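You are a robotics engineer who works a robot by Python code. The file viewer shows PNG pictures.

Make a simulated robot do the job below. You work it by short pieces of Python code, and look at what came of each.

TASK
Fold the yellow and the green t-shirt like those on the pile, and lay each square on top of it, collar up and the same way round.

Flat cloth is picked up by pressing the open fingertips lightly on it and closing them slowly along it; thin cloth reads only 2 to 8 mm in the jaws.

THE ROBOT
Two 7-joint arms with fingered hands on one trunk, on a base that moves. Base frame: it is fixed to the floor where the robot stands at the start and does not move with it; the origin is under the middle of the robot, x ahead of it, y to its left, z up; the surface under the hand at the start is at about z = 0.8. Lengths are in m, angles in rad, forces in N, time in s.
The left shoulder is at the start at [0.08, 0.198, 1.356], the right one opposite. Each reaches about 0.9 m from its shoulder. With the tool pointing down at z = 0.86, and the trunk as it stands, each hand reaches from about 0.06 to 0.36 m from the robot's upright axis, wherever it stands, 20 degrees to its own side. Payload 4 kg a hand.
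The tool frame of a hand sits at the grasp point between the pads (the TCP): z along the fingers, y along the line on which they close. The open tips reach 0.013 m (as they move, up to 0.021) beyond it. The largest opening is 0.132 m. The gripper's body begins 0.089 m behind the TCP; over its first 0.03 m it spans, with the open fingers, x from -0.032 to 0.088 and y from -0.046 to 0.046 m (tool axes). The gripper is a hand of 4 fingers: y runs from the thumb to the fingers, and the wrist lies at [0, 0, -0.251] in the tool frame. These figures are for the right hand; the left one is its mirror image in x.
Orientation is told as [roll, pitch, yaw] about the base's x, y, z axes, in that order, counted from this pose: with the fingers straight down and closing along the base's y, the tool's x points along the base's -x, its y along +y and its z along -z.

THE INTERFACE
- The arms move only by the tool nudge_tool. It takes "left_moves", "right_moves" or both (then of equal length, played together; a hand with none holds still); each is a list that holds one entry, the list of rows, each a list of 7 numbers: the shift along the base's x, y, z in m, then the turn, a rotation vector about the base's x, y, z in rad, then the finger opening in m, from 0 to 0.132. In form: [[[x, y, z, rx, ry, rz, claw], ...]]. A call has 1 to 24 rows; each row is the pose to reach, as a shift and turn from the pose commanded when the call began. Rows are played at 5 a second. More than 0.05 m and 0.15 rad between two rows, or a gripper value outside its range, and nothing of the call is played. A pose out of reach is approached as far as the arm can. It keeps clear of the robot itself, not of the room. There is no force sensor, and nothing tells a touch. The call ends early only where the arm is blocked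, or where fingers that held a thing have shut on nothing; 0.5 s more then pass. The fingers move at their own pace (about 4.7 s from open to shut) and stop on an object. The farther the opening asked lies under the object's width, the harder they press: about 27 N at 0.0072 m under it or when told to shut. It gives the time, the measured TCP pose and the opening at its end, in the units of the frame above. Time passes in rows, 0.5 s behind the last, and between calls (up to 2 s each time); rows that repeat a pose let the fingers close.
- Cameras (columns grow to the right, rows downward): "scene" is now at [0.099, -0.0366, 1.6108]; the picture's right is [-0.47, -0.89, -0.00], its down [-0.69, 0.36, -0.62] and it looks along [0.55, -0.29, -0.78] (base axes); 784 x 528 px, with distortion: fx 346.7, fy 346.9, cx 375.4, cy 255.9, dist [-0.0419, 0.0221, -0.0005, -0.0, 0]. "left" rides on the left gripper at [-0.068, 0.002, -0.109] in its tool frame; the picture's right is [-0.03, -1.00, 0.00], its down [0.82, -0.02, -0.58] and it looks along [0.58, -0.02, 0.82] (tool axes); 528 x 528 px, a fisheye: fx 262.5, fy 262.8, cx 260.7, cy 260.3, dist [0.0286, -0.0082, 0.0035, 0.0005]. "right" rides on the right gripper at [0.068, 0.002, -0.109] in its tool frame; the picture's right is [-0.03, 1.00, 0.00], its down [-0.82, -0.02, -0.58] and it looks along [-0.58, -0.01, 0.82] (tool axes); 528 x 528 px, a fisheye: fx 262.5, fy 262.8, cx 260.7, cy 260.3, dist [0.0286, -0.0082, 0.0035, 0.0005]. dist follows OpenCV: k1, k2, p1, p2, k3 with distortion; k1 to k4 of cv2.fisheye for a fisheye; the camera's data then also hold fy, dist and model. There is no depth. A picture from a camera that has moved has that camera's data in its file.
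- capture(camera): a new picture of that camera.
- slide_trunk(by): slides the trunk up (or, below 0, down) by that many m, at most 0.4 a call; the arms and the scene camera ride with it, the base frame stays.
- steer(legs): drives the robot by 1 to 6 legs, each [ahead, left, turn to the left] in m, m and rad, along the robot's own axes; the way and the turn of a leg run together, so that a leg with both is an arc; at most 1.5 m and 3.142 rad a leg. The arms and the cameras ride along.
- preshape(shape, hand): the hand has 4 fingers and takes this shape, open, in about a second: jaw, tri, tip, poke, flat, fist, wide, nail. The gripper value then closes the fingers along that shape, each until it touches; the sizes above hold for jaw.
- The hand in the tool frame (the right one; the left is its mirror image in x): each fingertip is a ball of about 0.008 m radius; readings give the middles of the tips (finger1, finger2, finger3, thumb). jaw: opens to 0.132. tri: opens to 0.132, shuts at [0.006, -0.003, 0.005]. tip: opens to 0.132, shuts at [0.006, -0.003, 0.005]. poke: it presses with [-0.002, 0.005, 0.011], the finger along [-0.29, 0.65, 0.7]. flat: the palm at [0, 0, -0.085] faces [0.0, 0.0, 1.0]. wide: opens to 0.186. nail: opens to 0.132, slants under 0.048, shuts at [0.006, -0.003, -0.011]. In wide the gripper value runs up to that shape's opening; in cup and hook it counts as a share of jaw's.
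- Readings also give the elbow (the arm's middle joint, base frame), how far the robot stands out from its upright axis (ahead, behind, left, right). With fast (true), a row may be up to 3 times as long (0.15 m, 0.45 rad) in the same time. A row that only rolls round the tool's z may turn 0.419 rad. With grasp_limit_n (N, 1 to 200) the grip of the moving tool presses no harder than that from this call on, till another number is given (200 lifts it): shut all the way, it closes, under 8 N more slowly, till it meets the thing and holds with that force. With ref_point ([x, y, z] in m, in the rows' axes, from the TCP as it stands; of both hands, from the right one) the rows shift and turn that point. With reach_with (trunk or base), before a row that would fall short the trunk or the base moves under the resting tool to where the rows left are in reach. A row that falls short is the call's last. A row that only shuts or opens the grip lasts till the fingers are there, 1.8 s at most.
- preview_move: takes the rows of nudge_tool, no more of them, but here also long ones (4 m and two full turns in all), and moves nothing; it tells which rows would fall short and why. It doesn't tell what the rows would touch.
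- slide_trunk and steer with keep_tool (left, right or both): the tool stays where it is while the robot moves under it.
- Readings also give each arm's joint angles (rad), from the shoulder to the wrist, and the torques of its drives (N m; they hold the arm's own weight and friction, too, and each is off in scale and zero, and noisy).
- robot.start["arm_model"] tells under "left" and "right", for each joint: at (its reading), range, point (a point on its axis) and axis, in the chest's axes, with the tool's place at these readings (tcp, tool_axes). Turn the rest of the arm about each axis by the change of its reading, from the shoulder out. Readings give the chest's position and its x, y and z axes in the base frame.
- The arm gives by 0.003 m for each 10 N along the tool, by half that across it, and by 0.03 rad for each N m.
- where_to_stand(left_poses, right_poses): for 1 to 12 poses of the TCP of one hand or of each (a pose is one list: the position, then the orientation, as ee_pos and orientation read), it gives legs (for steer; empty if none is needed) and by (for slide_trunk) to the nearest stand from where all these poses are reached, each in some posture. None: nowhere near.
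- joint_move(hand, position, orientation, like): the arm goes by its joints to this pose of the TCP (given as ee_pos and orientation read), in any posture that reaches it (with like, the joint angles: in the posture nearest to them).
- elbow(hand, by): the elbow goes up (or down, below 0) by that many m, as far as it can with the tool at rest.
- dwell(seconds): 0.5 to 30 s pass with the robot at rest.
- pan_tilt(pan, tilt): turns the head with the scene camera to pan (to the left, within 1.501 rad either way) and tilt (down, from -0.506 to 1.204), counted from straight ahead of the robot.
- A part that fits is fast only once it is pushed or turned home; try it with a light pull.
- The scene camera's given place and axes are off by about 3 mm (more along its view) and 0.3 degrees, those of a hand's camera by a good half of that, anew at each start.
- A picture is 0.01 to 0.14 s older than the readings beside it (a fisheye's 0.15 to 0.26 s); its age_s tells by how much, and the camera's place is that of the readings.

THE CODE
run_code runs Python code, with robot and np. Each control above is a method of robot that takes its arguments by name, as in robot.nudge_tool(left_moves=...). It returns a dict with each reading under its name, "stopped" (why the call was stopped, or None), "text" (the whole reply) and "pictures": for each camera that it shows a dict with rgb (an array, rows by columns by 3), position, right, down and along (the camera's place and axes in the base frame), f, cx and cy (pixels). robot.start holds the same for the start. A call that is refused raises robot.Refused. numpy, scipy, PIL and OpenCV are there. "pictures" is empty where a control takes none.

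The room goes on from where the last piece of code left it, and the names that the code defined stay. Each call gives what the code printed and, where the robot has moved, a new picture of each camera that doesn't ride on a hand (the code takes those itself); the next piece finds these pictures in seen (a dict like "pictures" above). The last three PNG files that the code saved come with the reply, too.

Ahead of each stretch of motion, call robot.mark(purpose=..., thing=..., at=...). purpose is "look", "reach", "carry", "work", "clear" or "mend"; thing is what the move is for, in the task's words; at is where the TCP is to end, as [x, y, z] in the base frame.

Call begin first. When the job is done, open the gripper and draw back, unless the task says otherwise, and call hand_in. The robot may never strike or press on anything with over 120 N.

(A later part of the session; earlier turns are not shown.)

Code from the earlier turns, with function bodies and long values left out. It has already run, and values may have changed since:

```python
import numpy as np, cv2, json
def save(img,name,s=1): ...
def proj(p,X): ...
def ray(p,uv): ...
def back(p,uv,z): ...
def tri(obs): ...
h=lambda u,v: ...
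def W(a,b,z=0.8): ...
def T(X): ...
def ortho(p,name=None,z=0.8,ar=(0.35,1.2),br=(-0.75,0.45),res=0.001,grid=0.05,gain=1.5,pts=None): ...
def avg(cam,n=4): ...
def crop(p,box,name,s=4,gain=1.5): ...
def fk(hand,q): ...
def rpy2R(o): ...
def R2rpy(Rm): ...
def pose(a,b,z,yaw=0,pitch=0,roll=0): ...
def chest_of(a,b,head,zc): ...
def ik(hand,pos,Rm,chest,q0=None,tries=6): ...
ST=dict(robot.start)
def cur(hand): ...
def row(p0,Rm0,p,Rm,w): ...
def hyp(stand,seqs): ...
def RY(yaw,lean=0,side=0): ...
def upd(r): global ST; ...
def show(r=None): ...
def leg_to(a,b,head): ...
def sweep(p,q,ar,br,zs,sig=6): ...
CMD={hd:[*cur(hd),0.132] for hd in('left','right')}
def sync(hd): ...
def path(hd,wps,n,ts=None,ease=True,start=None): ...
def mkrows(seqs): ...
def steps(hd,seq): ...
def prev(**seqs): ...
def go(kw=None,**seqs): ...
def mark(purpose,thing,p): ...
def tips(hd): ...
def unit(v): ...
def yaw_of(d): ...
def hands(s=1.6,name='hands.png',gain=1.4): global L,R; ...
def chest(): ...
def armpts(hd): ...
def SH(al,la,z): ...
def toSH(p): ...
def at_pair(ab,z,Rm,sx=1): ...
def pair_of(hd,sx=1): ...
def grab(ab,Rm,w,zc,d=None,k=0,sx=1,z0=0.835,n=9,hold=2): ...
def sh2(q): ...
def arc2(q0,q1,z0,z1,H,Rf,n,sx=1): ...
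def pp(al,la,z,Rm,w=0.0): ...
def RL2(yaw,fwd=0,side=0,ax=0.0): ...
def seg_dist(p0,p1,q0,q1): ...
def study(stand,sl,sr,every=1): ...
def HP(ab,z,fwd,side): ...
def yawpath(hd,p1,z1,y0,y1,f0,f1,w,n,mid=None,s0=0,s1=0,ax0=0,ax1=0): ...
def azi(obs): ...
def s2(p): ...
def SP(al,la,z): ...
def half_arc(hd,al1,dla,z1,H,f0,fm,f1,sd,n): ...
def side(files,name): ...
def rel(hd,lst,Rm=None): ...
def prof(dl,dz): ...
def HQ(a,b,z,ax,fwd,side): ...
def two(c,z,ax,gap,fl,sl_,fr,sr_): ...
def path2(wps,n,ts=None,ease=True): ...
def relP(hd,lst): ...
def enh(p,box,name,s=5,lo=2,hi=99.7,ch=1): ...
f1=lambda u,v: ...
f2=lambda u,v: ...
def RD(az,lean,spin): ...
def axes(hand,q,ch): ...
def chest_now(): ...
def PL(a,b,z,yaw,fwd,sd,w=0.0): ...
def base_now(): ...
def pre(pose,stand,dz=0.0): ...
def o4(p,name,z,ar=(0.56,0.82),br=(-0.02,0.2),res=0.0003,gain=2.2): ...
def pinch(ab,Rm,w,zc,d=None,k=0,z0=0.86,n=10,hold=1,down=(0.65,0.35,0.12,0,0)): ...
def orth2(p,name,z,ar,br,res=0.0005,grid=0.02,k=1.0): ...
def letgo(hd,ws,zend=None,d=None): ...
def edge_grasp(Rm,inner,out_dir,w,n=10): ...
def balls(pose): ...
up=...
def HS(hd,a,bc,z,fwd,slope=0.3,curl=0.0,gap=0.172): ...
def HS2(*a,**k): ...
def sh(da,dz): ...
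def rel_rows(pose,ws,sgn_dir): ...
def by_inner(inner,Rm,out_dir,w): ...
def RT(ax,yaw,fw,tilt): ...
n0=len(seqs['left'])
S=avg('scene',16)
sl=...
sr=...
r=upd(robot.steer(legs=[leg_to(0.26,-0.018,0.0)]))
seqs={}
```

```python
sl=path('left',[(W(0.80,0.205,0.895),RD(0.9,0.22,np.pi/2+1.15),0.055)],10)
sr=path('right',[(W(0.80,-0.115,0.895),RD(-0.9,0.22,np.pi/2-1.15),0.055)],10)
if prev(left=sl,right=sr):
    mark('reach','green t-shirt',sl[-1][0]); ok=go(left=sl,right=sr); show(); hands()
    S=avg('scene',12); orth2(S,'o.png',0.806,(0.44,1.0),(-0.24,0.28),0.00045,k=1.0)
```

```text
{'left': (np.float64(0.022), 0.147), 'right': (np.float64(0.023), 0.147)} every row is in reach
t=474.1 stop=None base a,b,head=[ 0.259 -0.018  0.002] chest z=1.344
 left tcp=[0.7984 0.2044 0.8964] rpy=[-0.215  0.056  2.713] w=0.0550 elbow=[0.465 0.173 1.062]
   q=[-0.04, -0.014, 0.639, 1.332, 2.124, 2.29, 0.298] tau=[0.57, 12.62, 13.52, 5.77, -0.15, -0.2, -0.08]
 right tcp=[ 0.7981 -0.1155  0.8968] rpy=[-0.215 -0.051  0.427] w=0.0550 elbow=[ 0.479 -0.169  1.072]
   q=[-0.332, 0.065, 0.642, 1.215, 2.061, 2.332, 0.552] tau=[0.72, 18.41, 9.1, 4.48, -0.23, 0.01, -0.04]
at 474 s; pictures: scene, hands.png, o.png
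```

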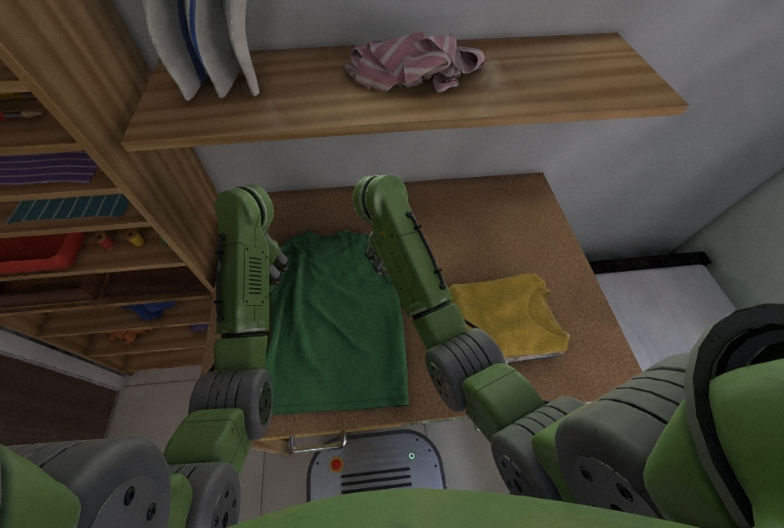

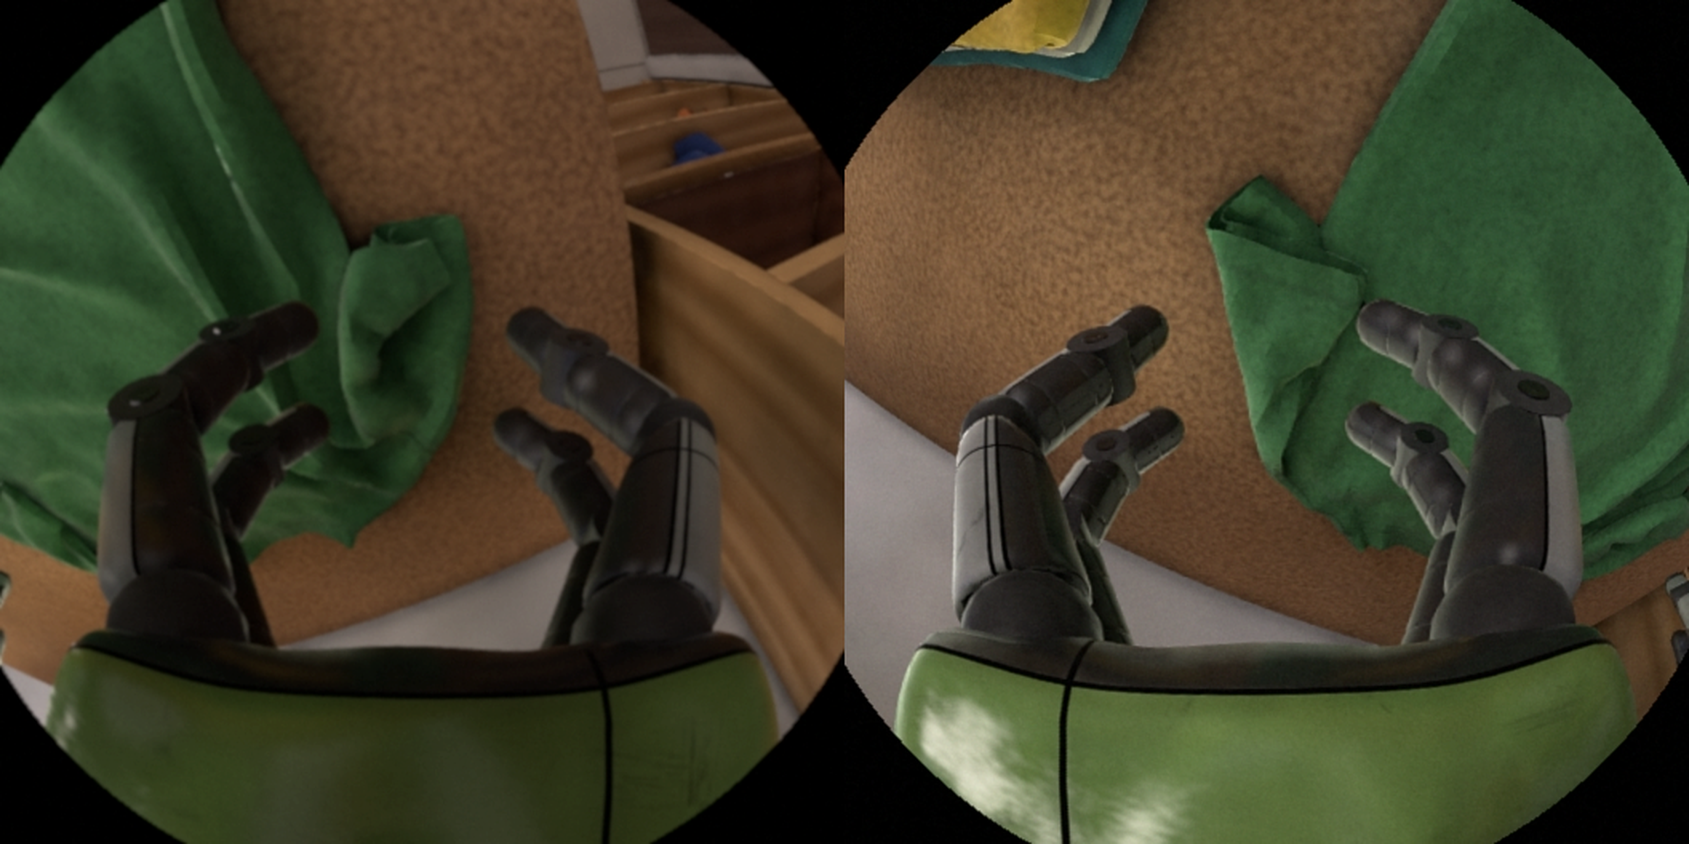

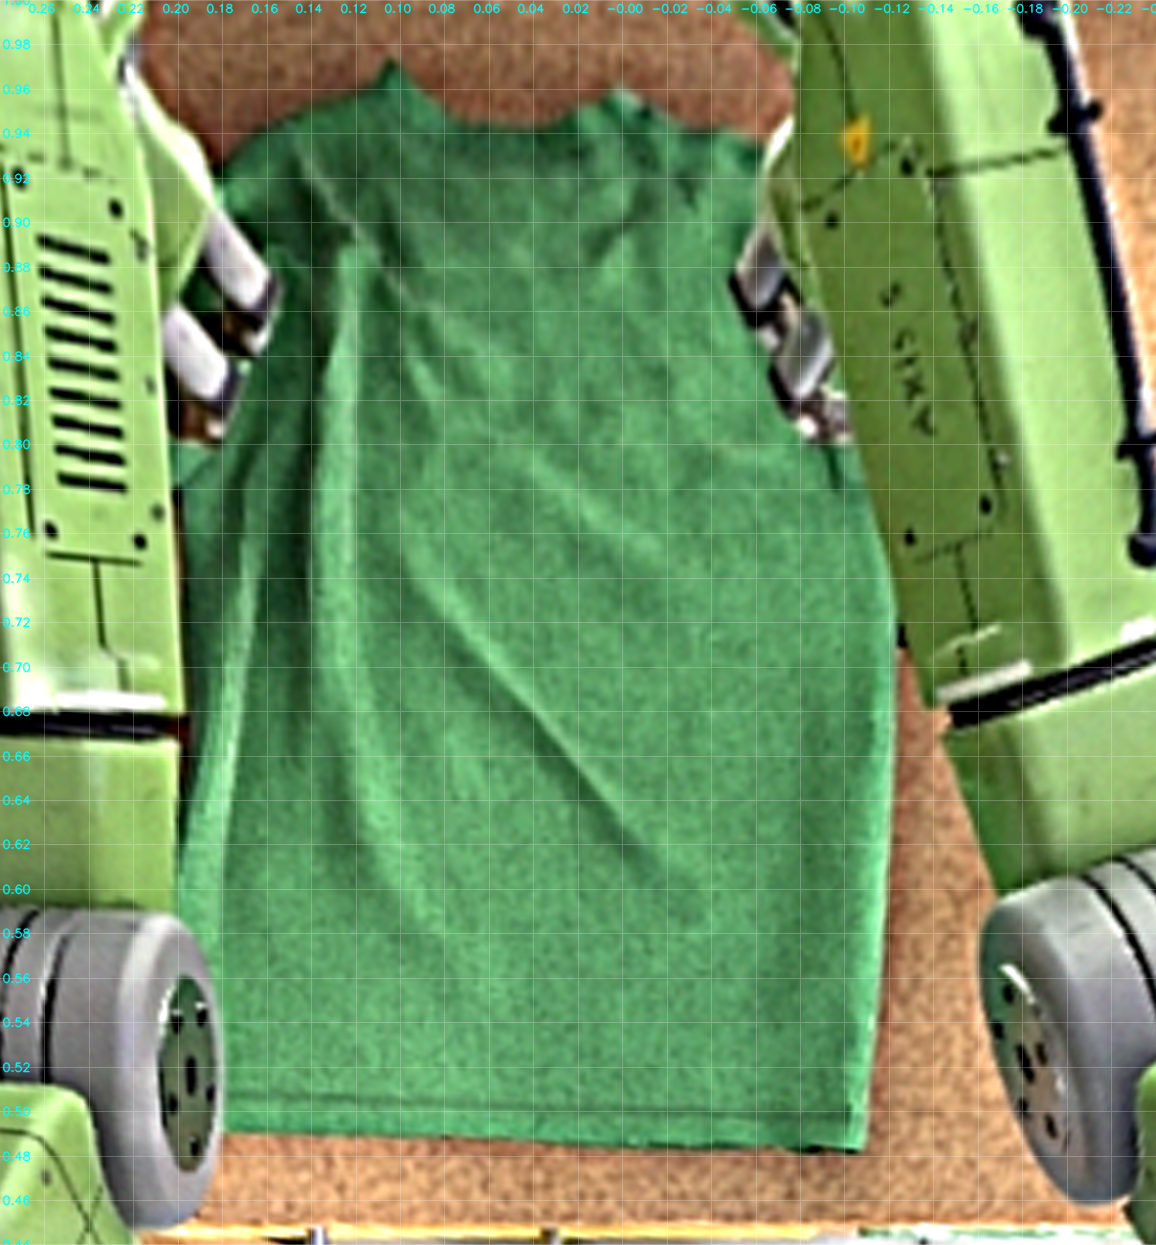

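```python
L=avg('left',10); R=avg('right',8)
orth2(L,'a1.png',0.815,(0.70,0.96),(0.10,0.32),0.00028); orth2(R,'b1.png',0.815,(0.70,0.96),(-0.24,-0.02),0.00028); side(['a1.png','b1.png'],'three.png')
enh(L,(190,110,320,340),'l.png',5); enh(R,(200,90,350,320),'r.png',5); side(['l.png','r.png'],'lr.png')
print(T(L['position']),T(R['position']))
```

```text
[0.72049993 0.21278972 1.0004    ] [ 0.71984814 -0.12389909  1.0002    ]
at 474 s; pictures: three.png, lr.png
```

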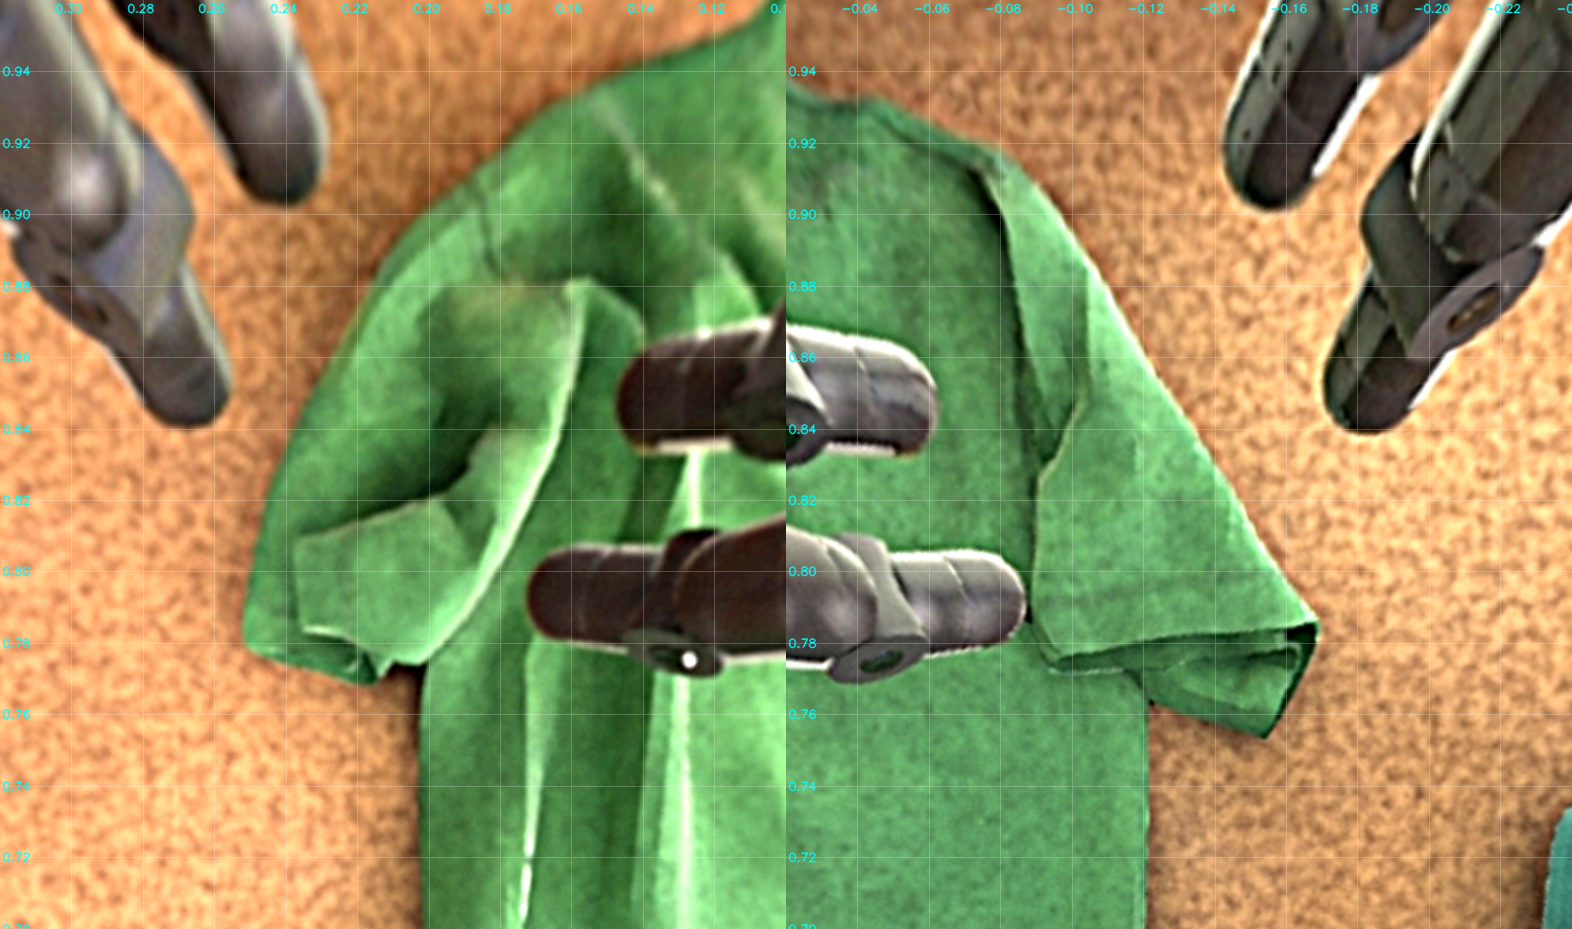

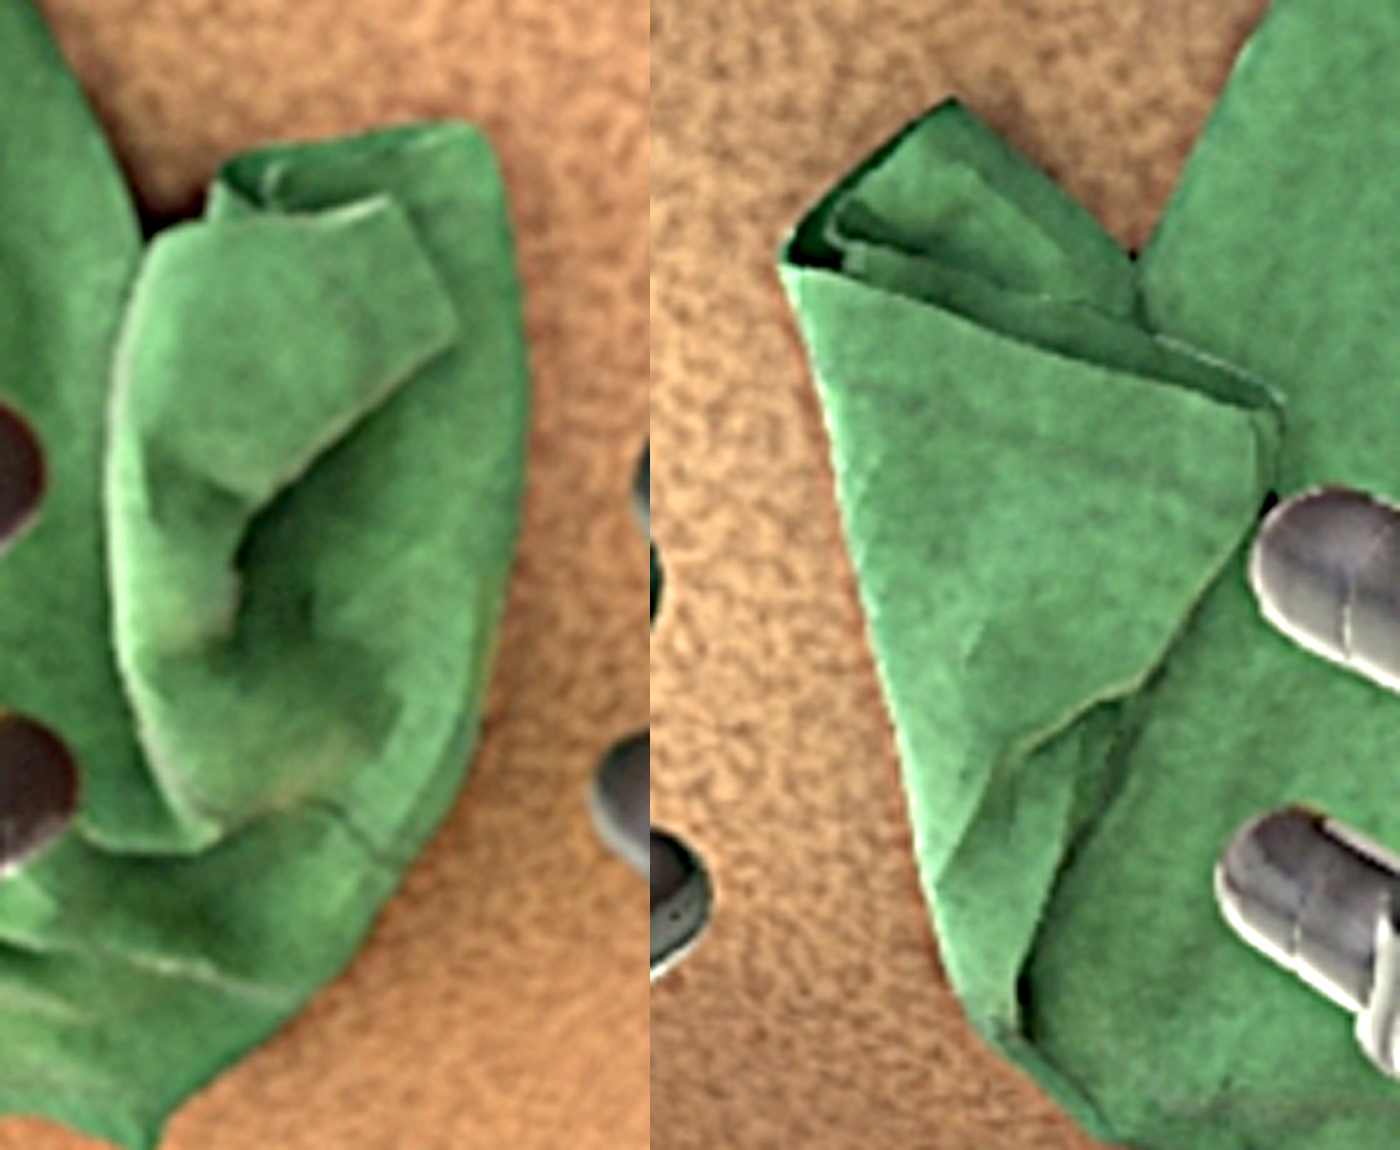

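```python
w0=0.032
def stroke(hd,pts,az,spin,leans,w0):
    od=(np.cos(az),np.sin(az))
    rows=[by_inner(p_,RD(az,l_,spin),od,w0) for p_,l_ in zip(pts,leans)]
    return path(hd,[up(rows[0],0.03),rows[0]],7,ts=[2,3])+rows[1:]
fs=np.linspace(0,1,12)
pl=[(0.803+0.04*f**1.3,0.125+0.158*f,np.interp(f,[0,0.3,0.8,1],[0.8145,0.8145,0.8125,0.812])) for f in fs]+[(0.843,0.283,0.83),(0.835,0.27,0.86)]
pr=[(0.793+0.082*f,-0.066-0.148*f,np.interp(f,[0,0.3,0.8,1],[0.8135,0.8135,0.812,0.812])) for f in fs]+[(0.876,-0.216,0.83),(0.865,-0.205,0.86)]
ln=list(np.interp(fs,[0,0.6],[0.14,0.3]))+[0.3,0.28]
sl=stroke('left',pl,1.3,np.pi/2+1.3,ln,w0); sr=stroke('right',pr,-1.07,np.pi/2-1.07,ln,w0)
print(balls(sl[6]).tolist(),balls(sl[-3]).tolist())
study((0.259,-0.018,0.002,1.344),sl,sr,4)
if prev(left=sl,right=sr):
    mark('work','green t-shirt',sl[-3][0]); ok=go(left=sl,right=sr); show(); hands()
    S=avg('scene',12); orth2(S,'o.png',0.806,(0.44,1.0),(-0.24,0.28),0.00045,k=1.0)
```

```text
[[0.82, 0.12, 0.814], [0.786, 0.13, 0.814], [0.833, 0.166, 0.821], [0.798, 0.176, 0.821]] [[0.86, 0.278, 0.812], [0.826, 0.288, 0.812], [0.873, 0.322, 0.826], [0.838, 0.332, 0.826]]
0 l e=0.000 wrist=[0.77 0.15 1.14] q=[-0.1  0.   0.6  1.3  2.1  2.3  0.4] | r e=0.000 wrist=[ 0.77 -0.07  1.14] q=[-0.3  0.1  0.6  1.2  2.1  2.3  0.6] gap 0.217
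4 l e=0.000 wrist=[0.8  0.11 1.09] q=[-0.1  0.2  0.4  1.1  2.2  2.2  0.6] | r e=0.000 wrist=[ 0.79 -0.06  1.09] q=[-0.3  0.2  0.5  1.1  2.3  2.1  0.6] gap 0.169
8 l e=0.000 wrist=[0.8  0.13 1.07] q=[-0.1  0.2  0.4  1.1  2.2  2.1  0.7] | r e=0.000 wrist=[ 0.8  -0.07  1.07] q=[-0.3  0.3  0.4  1.   2.3  2.   0.7] gap 0.202
12 l e=0.000 wrist=[0.81 0.16 1.07] q=[-0.   0.2  0.4  1.1  2.2  2.   0.7] | r e=0.000 wrist=[ 0.81 -0.1   1.07] q=[-0.2  0.3  0.4  1.   2.2  1.9  0.7] gap 0.268
16 l e=0.000 wrist=[0.82 0.22 1.06] q=[0.1 0.3 0.3 1.  2.3 1.9 0.6] | r e=0.000 wrist=[ 0.84 -0.15  1.06] q=[-0.1  0.4  0.3  0.9  2.3  1.8  0.6] gap 0.372
{'left': (np.float64(0.033), 0.049), 'right': (np.float64(0.033), 0.033)} every row is in reach
t=478.8 stop=None base a,b,head=[ 0.259 -0.018  0.002] chest z=1.344
 left tcp=[0.8391 0.2908 0.873 ] rpy=[-2.840e-01  2.000e-03  2.871e+00] w=0.0313 elbow=[0.513 0.194 1.075]
   q=[0.093, 0.234, 0.464, 1.124, 2.149, 2.114, 0.431] tau=[0.72, 15.19, 13.6, 5.42, -0.31, -0.23, 0.0]
 right tcp=[ 0.8738 -0.2243  0.8725] rpy=[-0.285  0.002  0.5  ] w=0.0322 elbow=[ 0.533 -0.196  1.089]
   q=[-0.11, 0.314, 0.45, 1.011, 2.194, 2.042, 0.457] tau=[0.44, 22.11, 9.22, 4.53, -0.32, 0.01, 0.04]
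at 479 s; pictures: scene, hands.png, o.png
```

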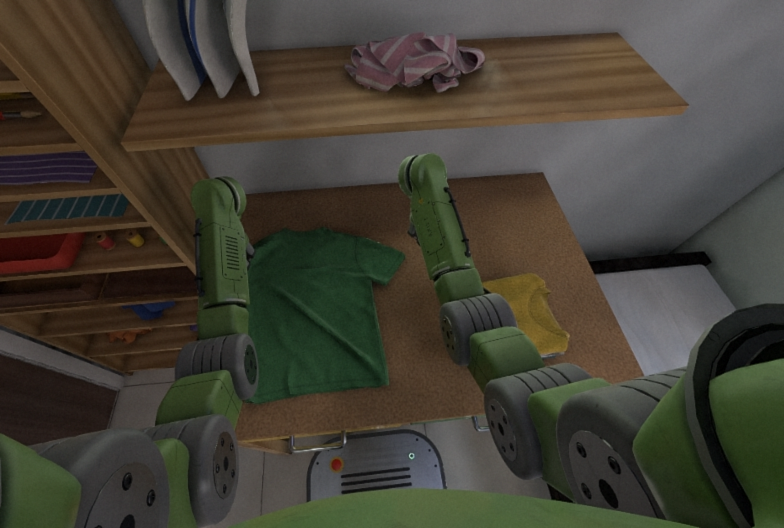

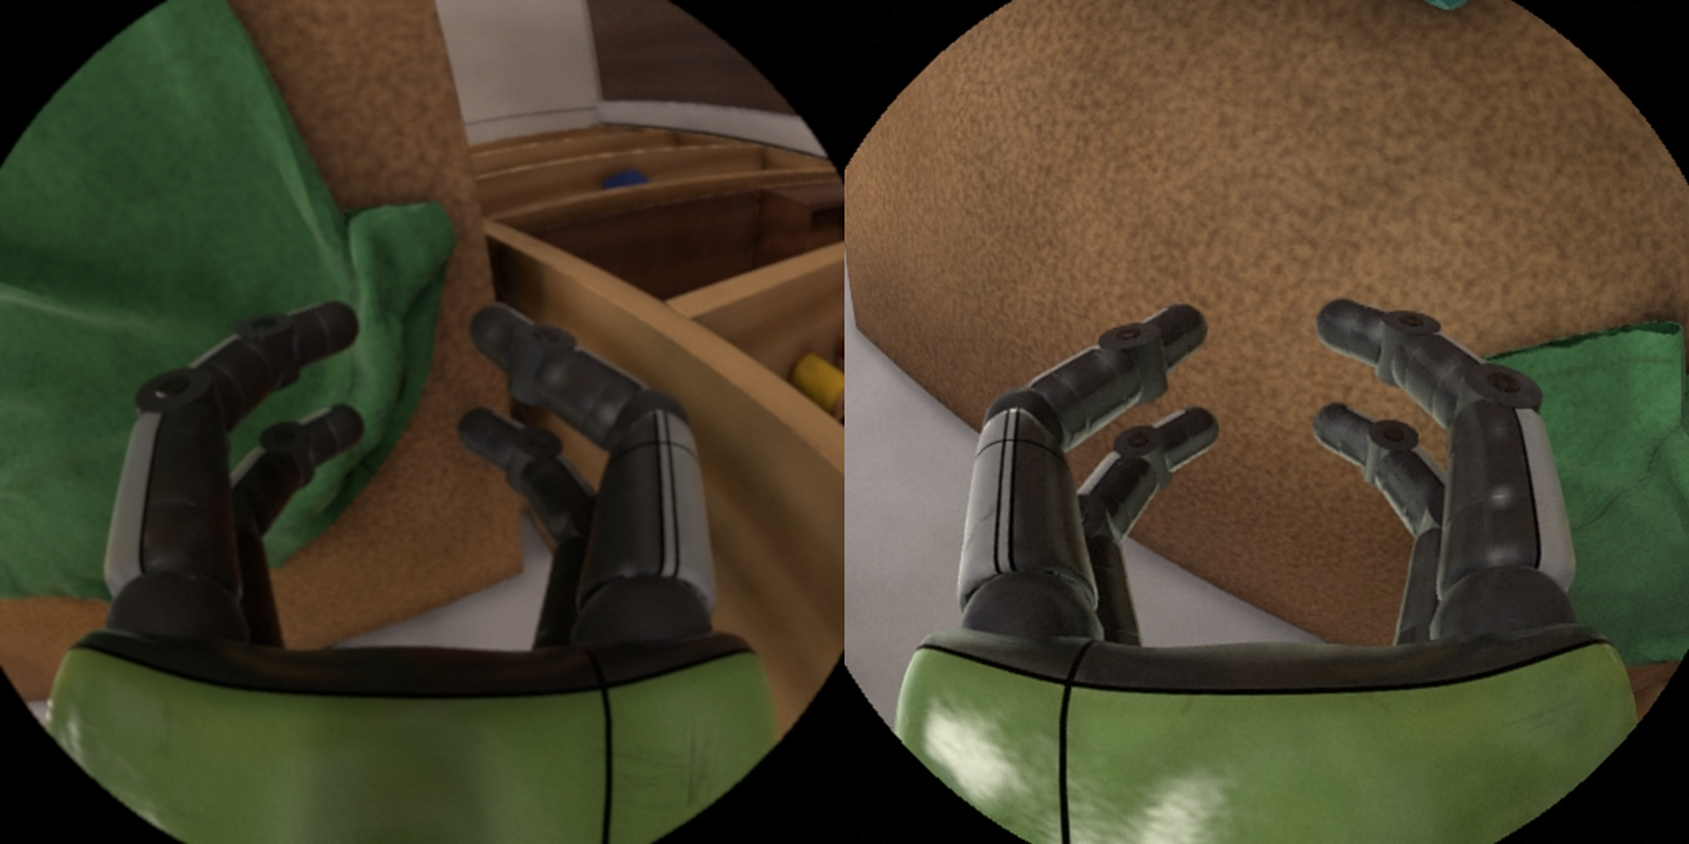

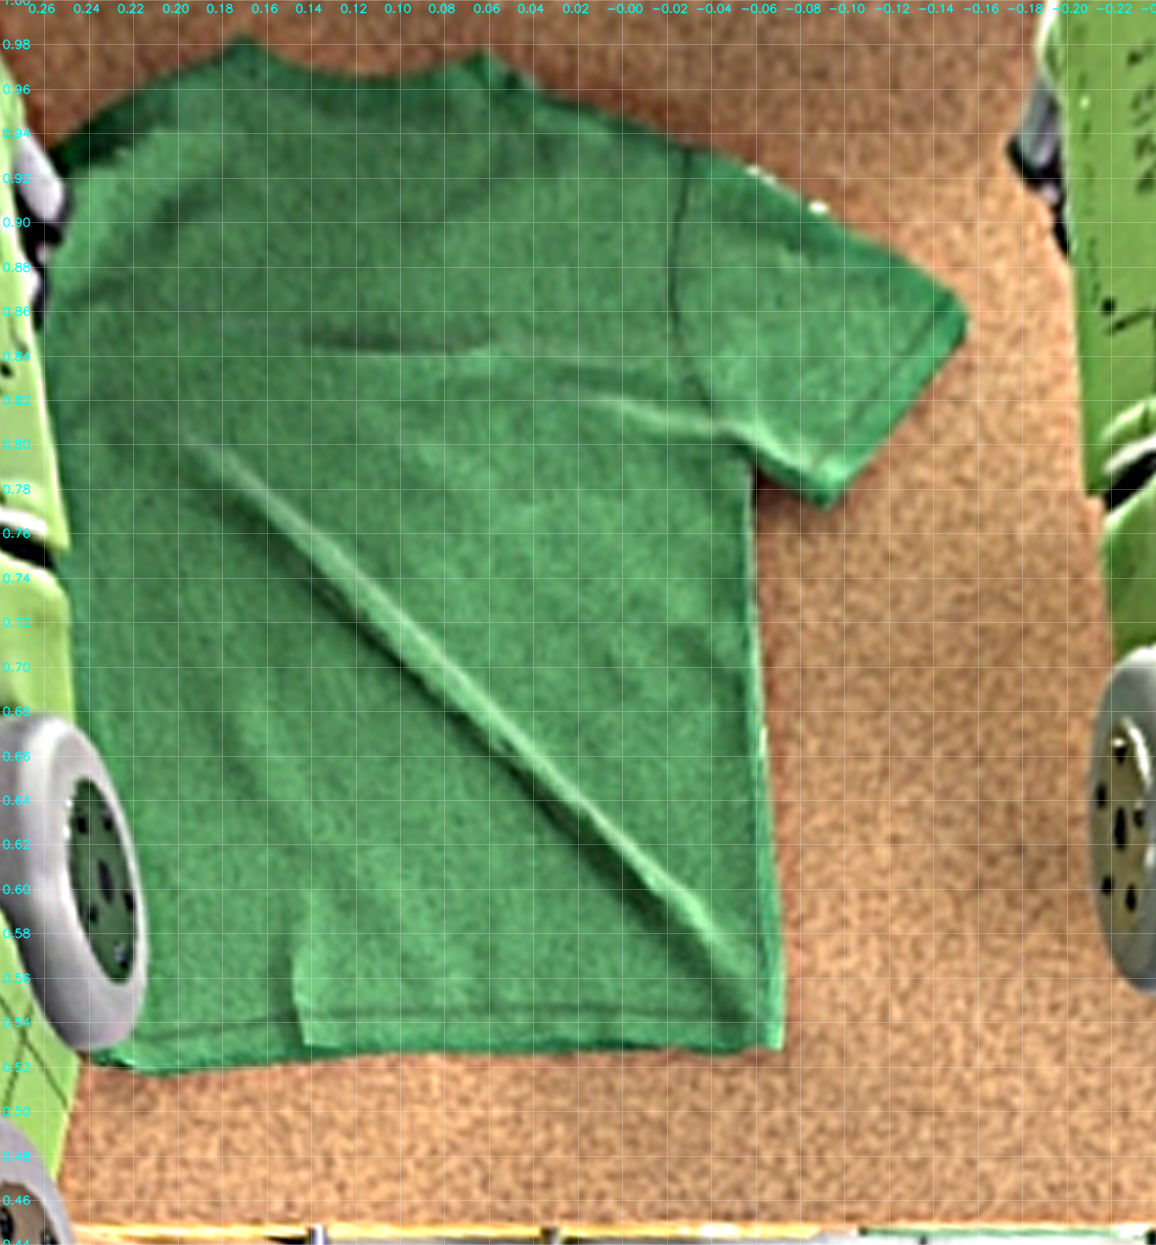

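```python
import inspect
S=robot.capture(camera='scene')['pictures']['scene']
hands()
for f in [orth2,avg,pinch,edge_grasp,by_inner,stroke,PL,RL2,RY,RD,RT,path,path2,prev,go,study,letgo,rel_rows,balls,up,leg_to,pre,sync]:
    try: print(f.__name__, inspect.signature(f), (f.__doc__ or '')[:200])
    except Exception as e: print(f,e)
save(S['rgb'],'scene.png') if False else None
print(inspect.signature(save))
```

```text
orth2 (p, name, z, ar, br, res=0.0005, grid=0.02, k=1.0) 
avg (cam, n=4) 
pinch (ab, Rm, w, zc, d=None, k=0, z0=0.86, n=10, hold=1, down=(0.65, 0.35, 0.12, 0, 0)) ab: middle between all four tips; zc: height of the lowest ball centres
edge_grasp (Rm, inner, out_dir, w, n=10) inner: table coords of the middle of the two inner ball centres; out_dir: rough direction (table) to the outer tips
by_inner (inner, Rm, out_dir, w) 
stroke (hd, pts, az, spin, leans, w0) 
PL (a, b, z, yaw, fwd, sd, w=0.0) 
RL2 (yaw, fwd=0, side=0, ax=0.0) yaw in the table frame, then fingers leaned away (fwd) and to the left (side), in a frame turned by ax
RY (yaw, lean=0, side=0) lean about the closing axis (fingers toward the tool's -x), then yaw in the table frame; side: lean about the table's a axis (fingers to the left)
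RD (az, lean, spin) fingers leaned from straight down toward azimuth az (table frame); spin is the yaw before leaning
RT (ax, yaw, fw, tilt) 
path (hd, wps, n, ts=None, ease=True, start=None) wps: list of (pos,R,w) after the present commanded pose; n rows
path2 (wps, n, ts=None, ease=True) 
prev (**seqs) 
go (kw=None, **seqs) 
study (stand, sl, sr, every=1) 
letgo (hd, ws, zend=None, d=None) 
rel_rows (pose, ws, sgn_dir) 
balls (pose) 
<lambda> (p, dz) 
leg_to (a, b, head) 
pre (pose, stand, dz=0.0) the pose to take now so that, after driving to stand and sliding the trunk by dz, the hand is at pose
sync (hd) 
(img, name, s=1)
at 479 s; pictures: hands.png
```

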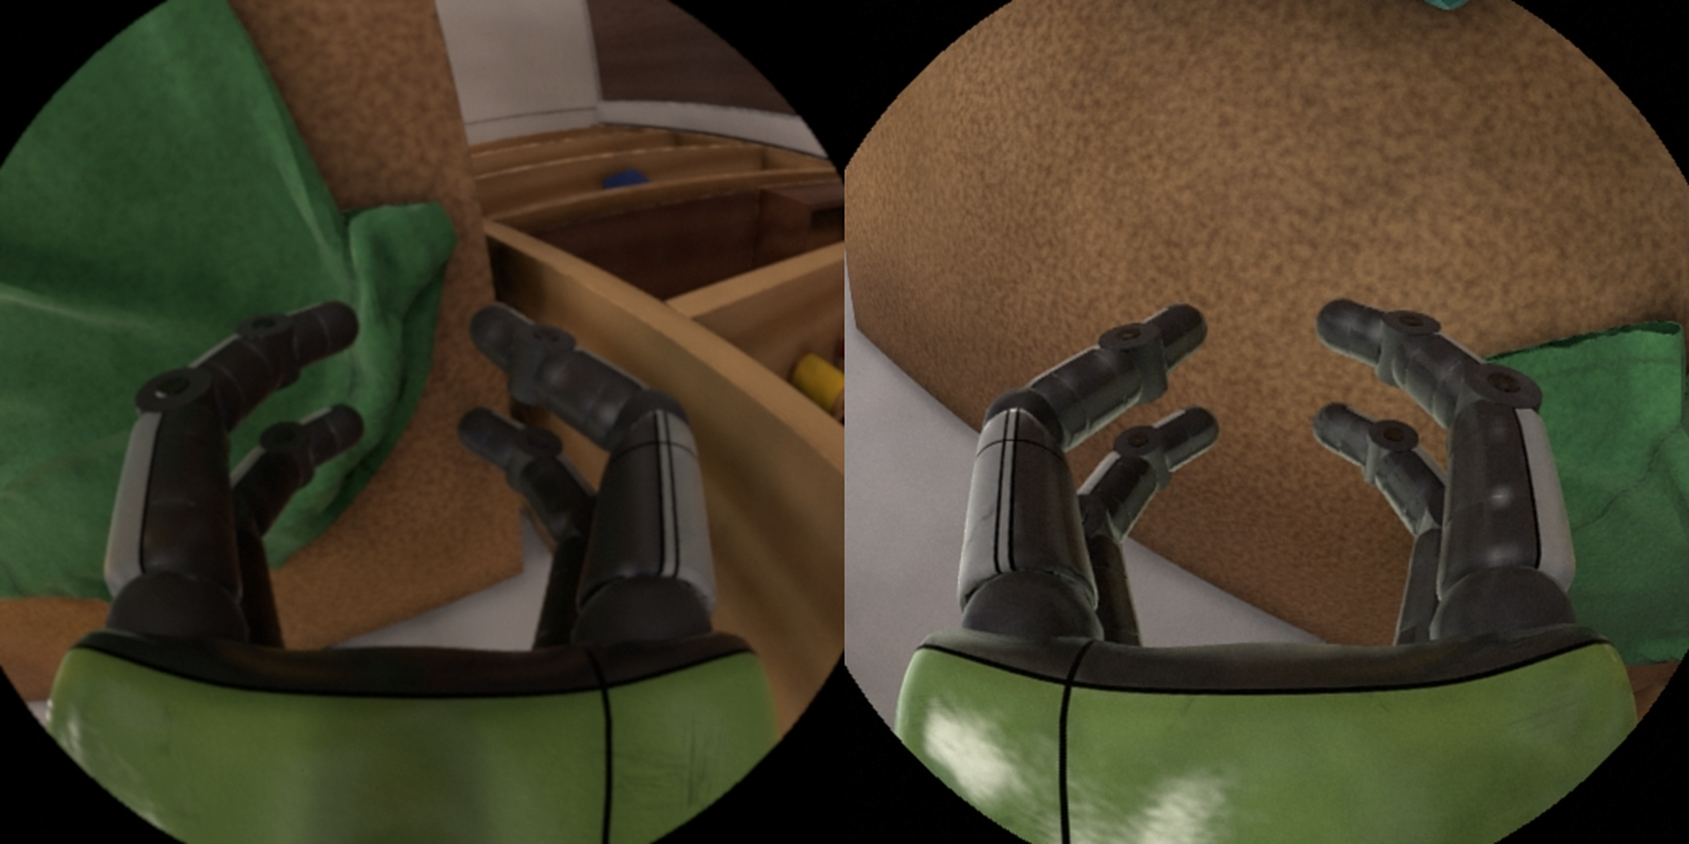

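```python
S=avg('scene',6); L=avg('left',6)
save(S['rgb'],'scene.png',2)
orth2(S,'so.png',0.806,(0.44,1.10),(-0.55,0.40),res=0.0007,grid=0.05)
orth2(L,'lo.png',0.81,(0.6,1.02),(0.05,0.38),res=0.0004,grid=0.02)
```

```text
at 479 s; pictures: scene.png, so.png, lo.png
```

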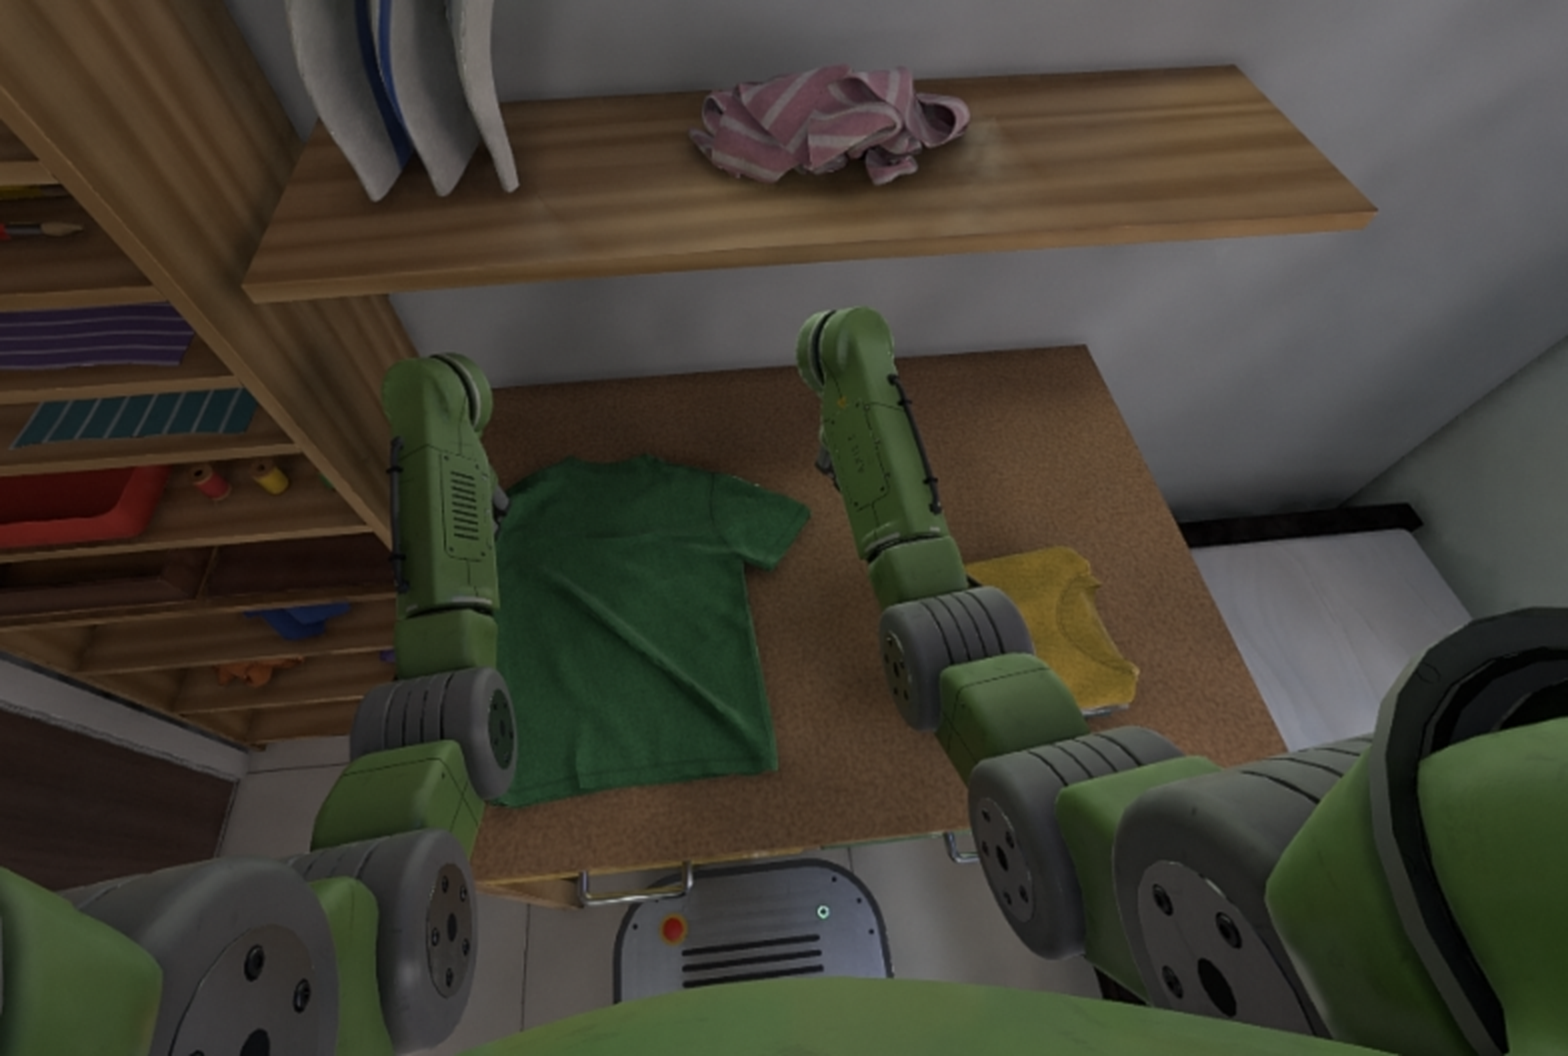

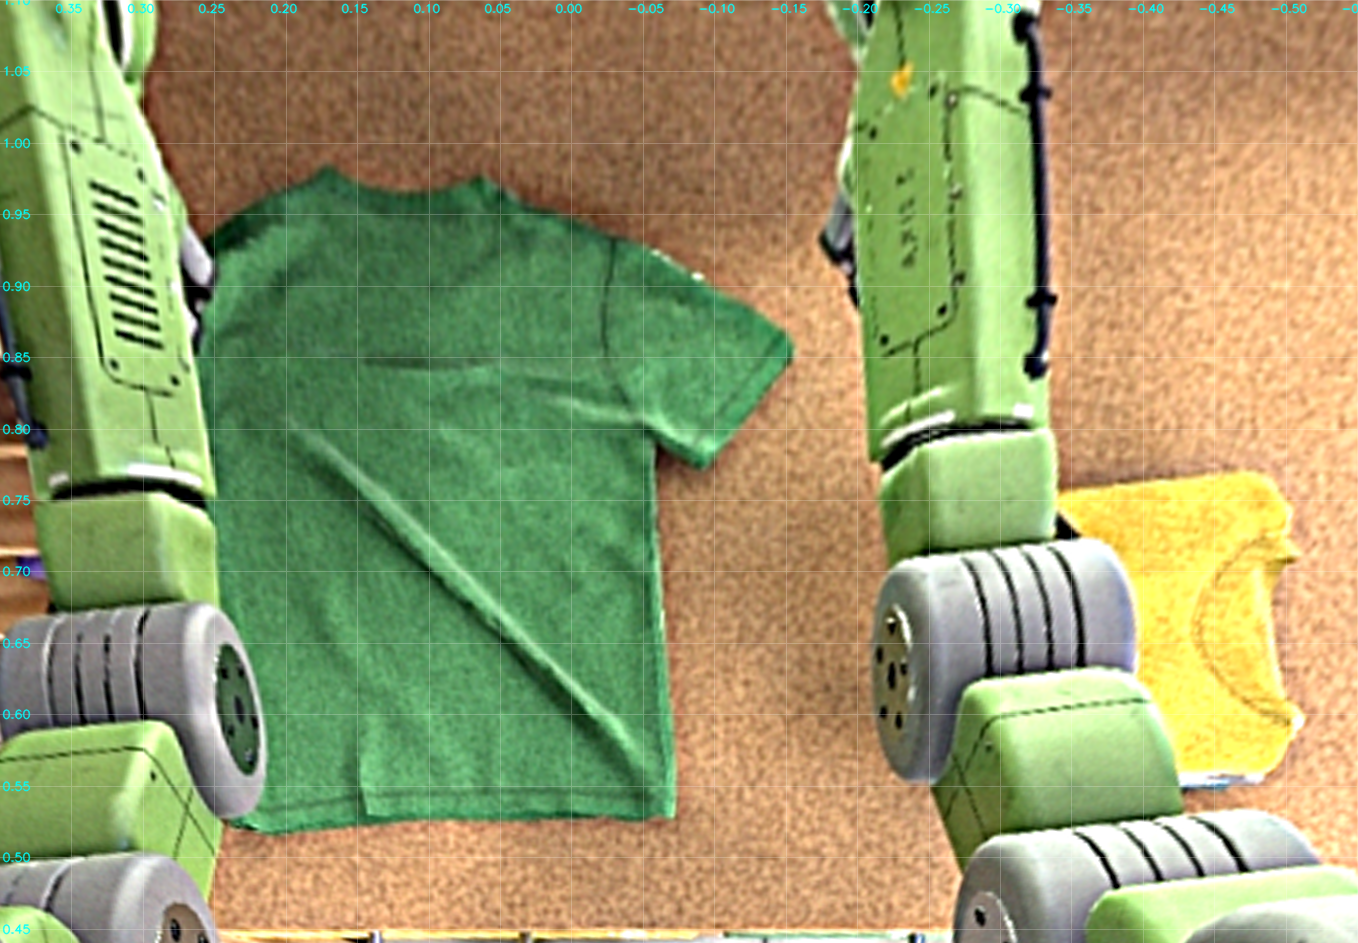

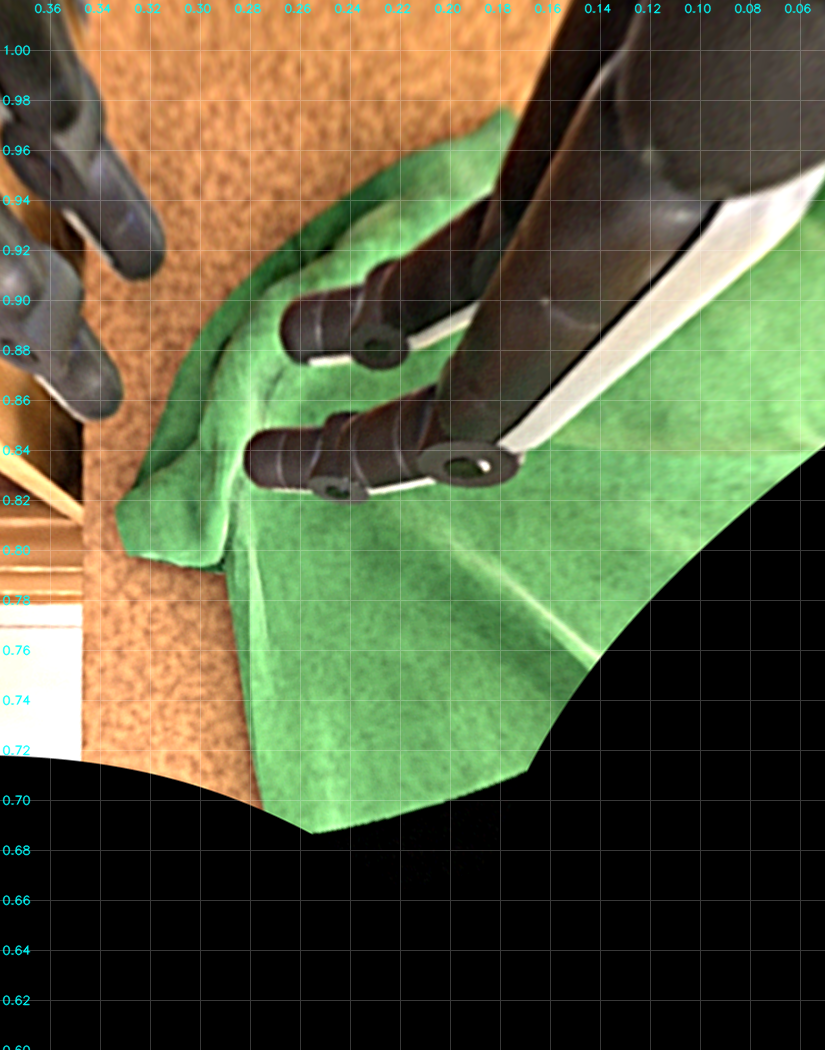

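```python
for hd in('left','right'):
    print(hd,np.round(ST[hd+'_joint angles'],2),[np.round(j['range'],2).tolist() for j in robot.start['arm_model'][hd]['joints']] if isinstance(robot.start['arm_model'][hd],dict) and 'joints' in robot.start['arm_model'][hd] else None)
    print(T(np.array(ST[hd+'_elbow'])))
enh(L,(120,90,330,380),'lz.png',4)
```

```text
left [0.09 0.23 0.46 1.12 2.15 2.11 0.43] None
[0.51343629 0.19447409 1.075     ]
right [-0.11  0.31  0.45  1.01  2.19  2.04  0.46] None
[ 0.53315914 -0.19620226  1.089     ]
at 479 s; pictures: lz.png
```

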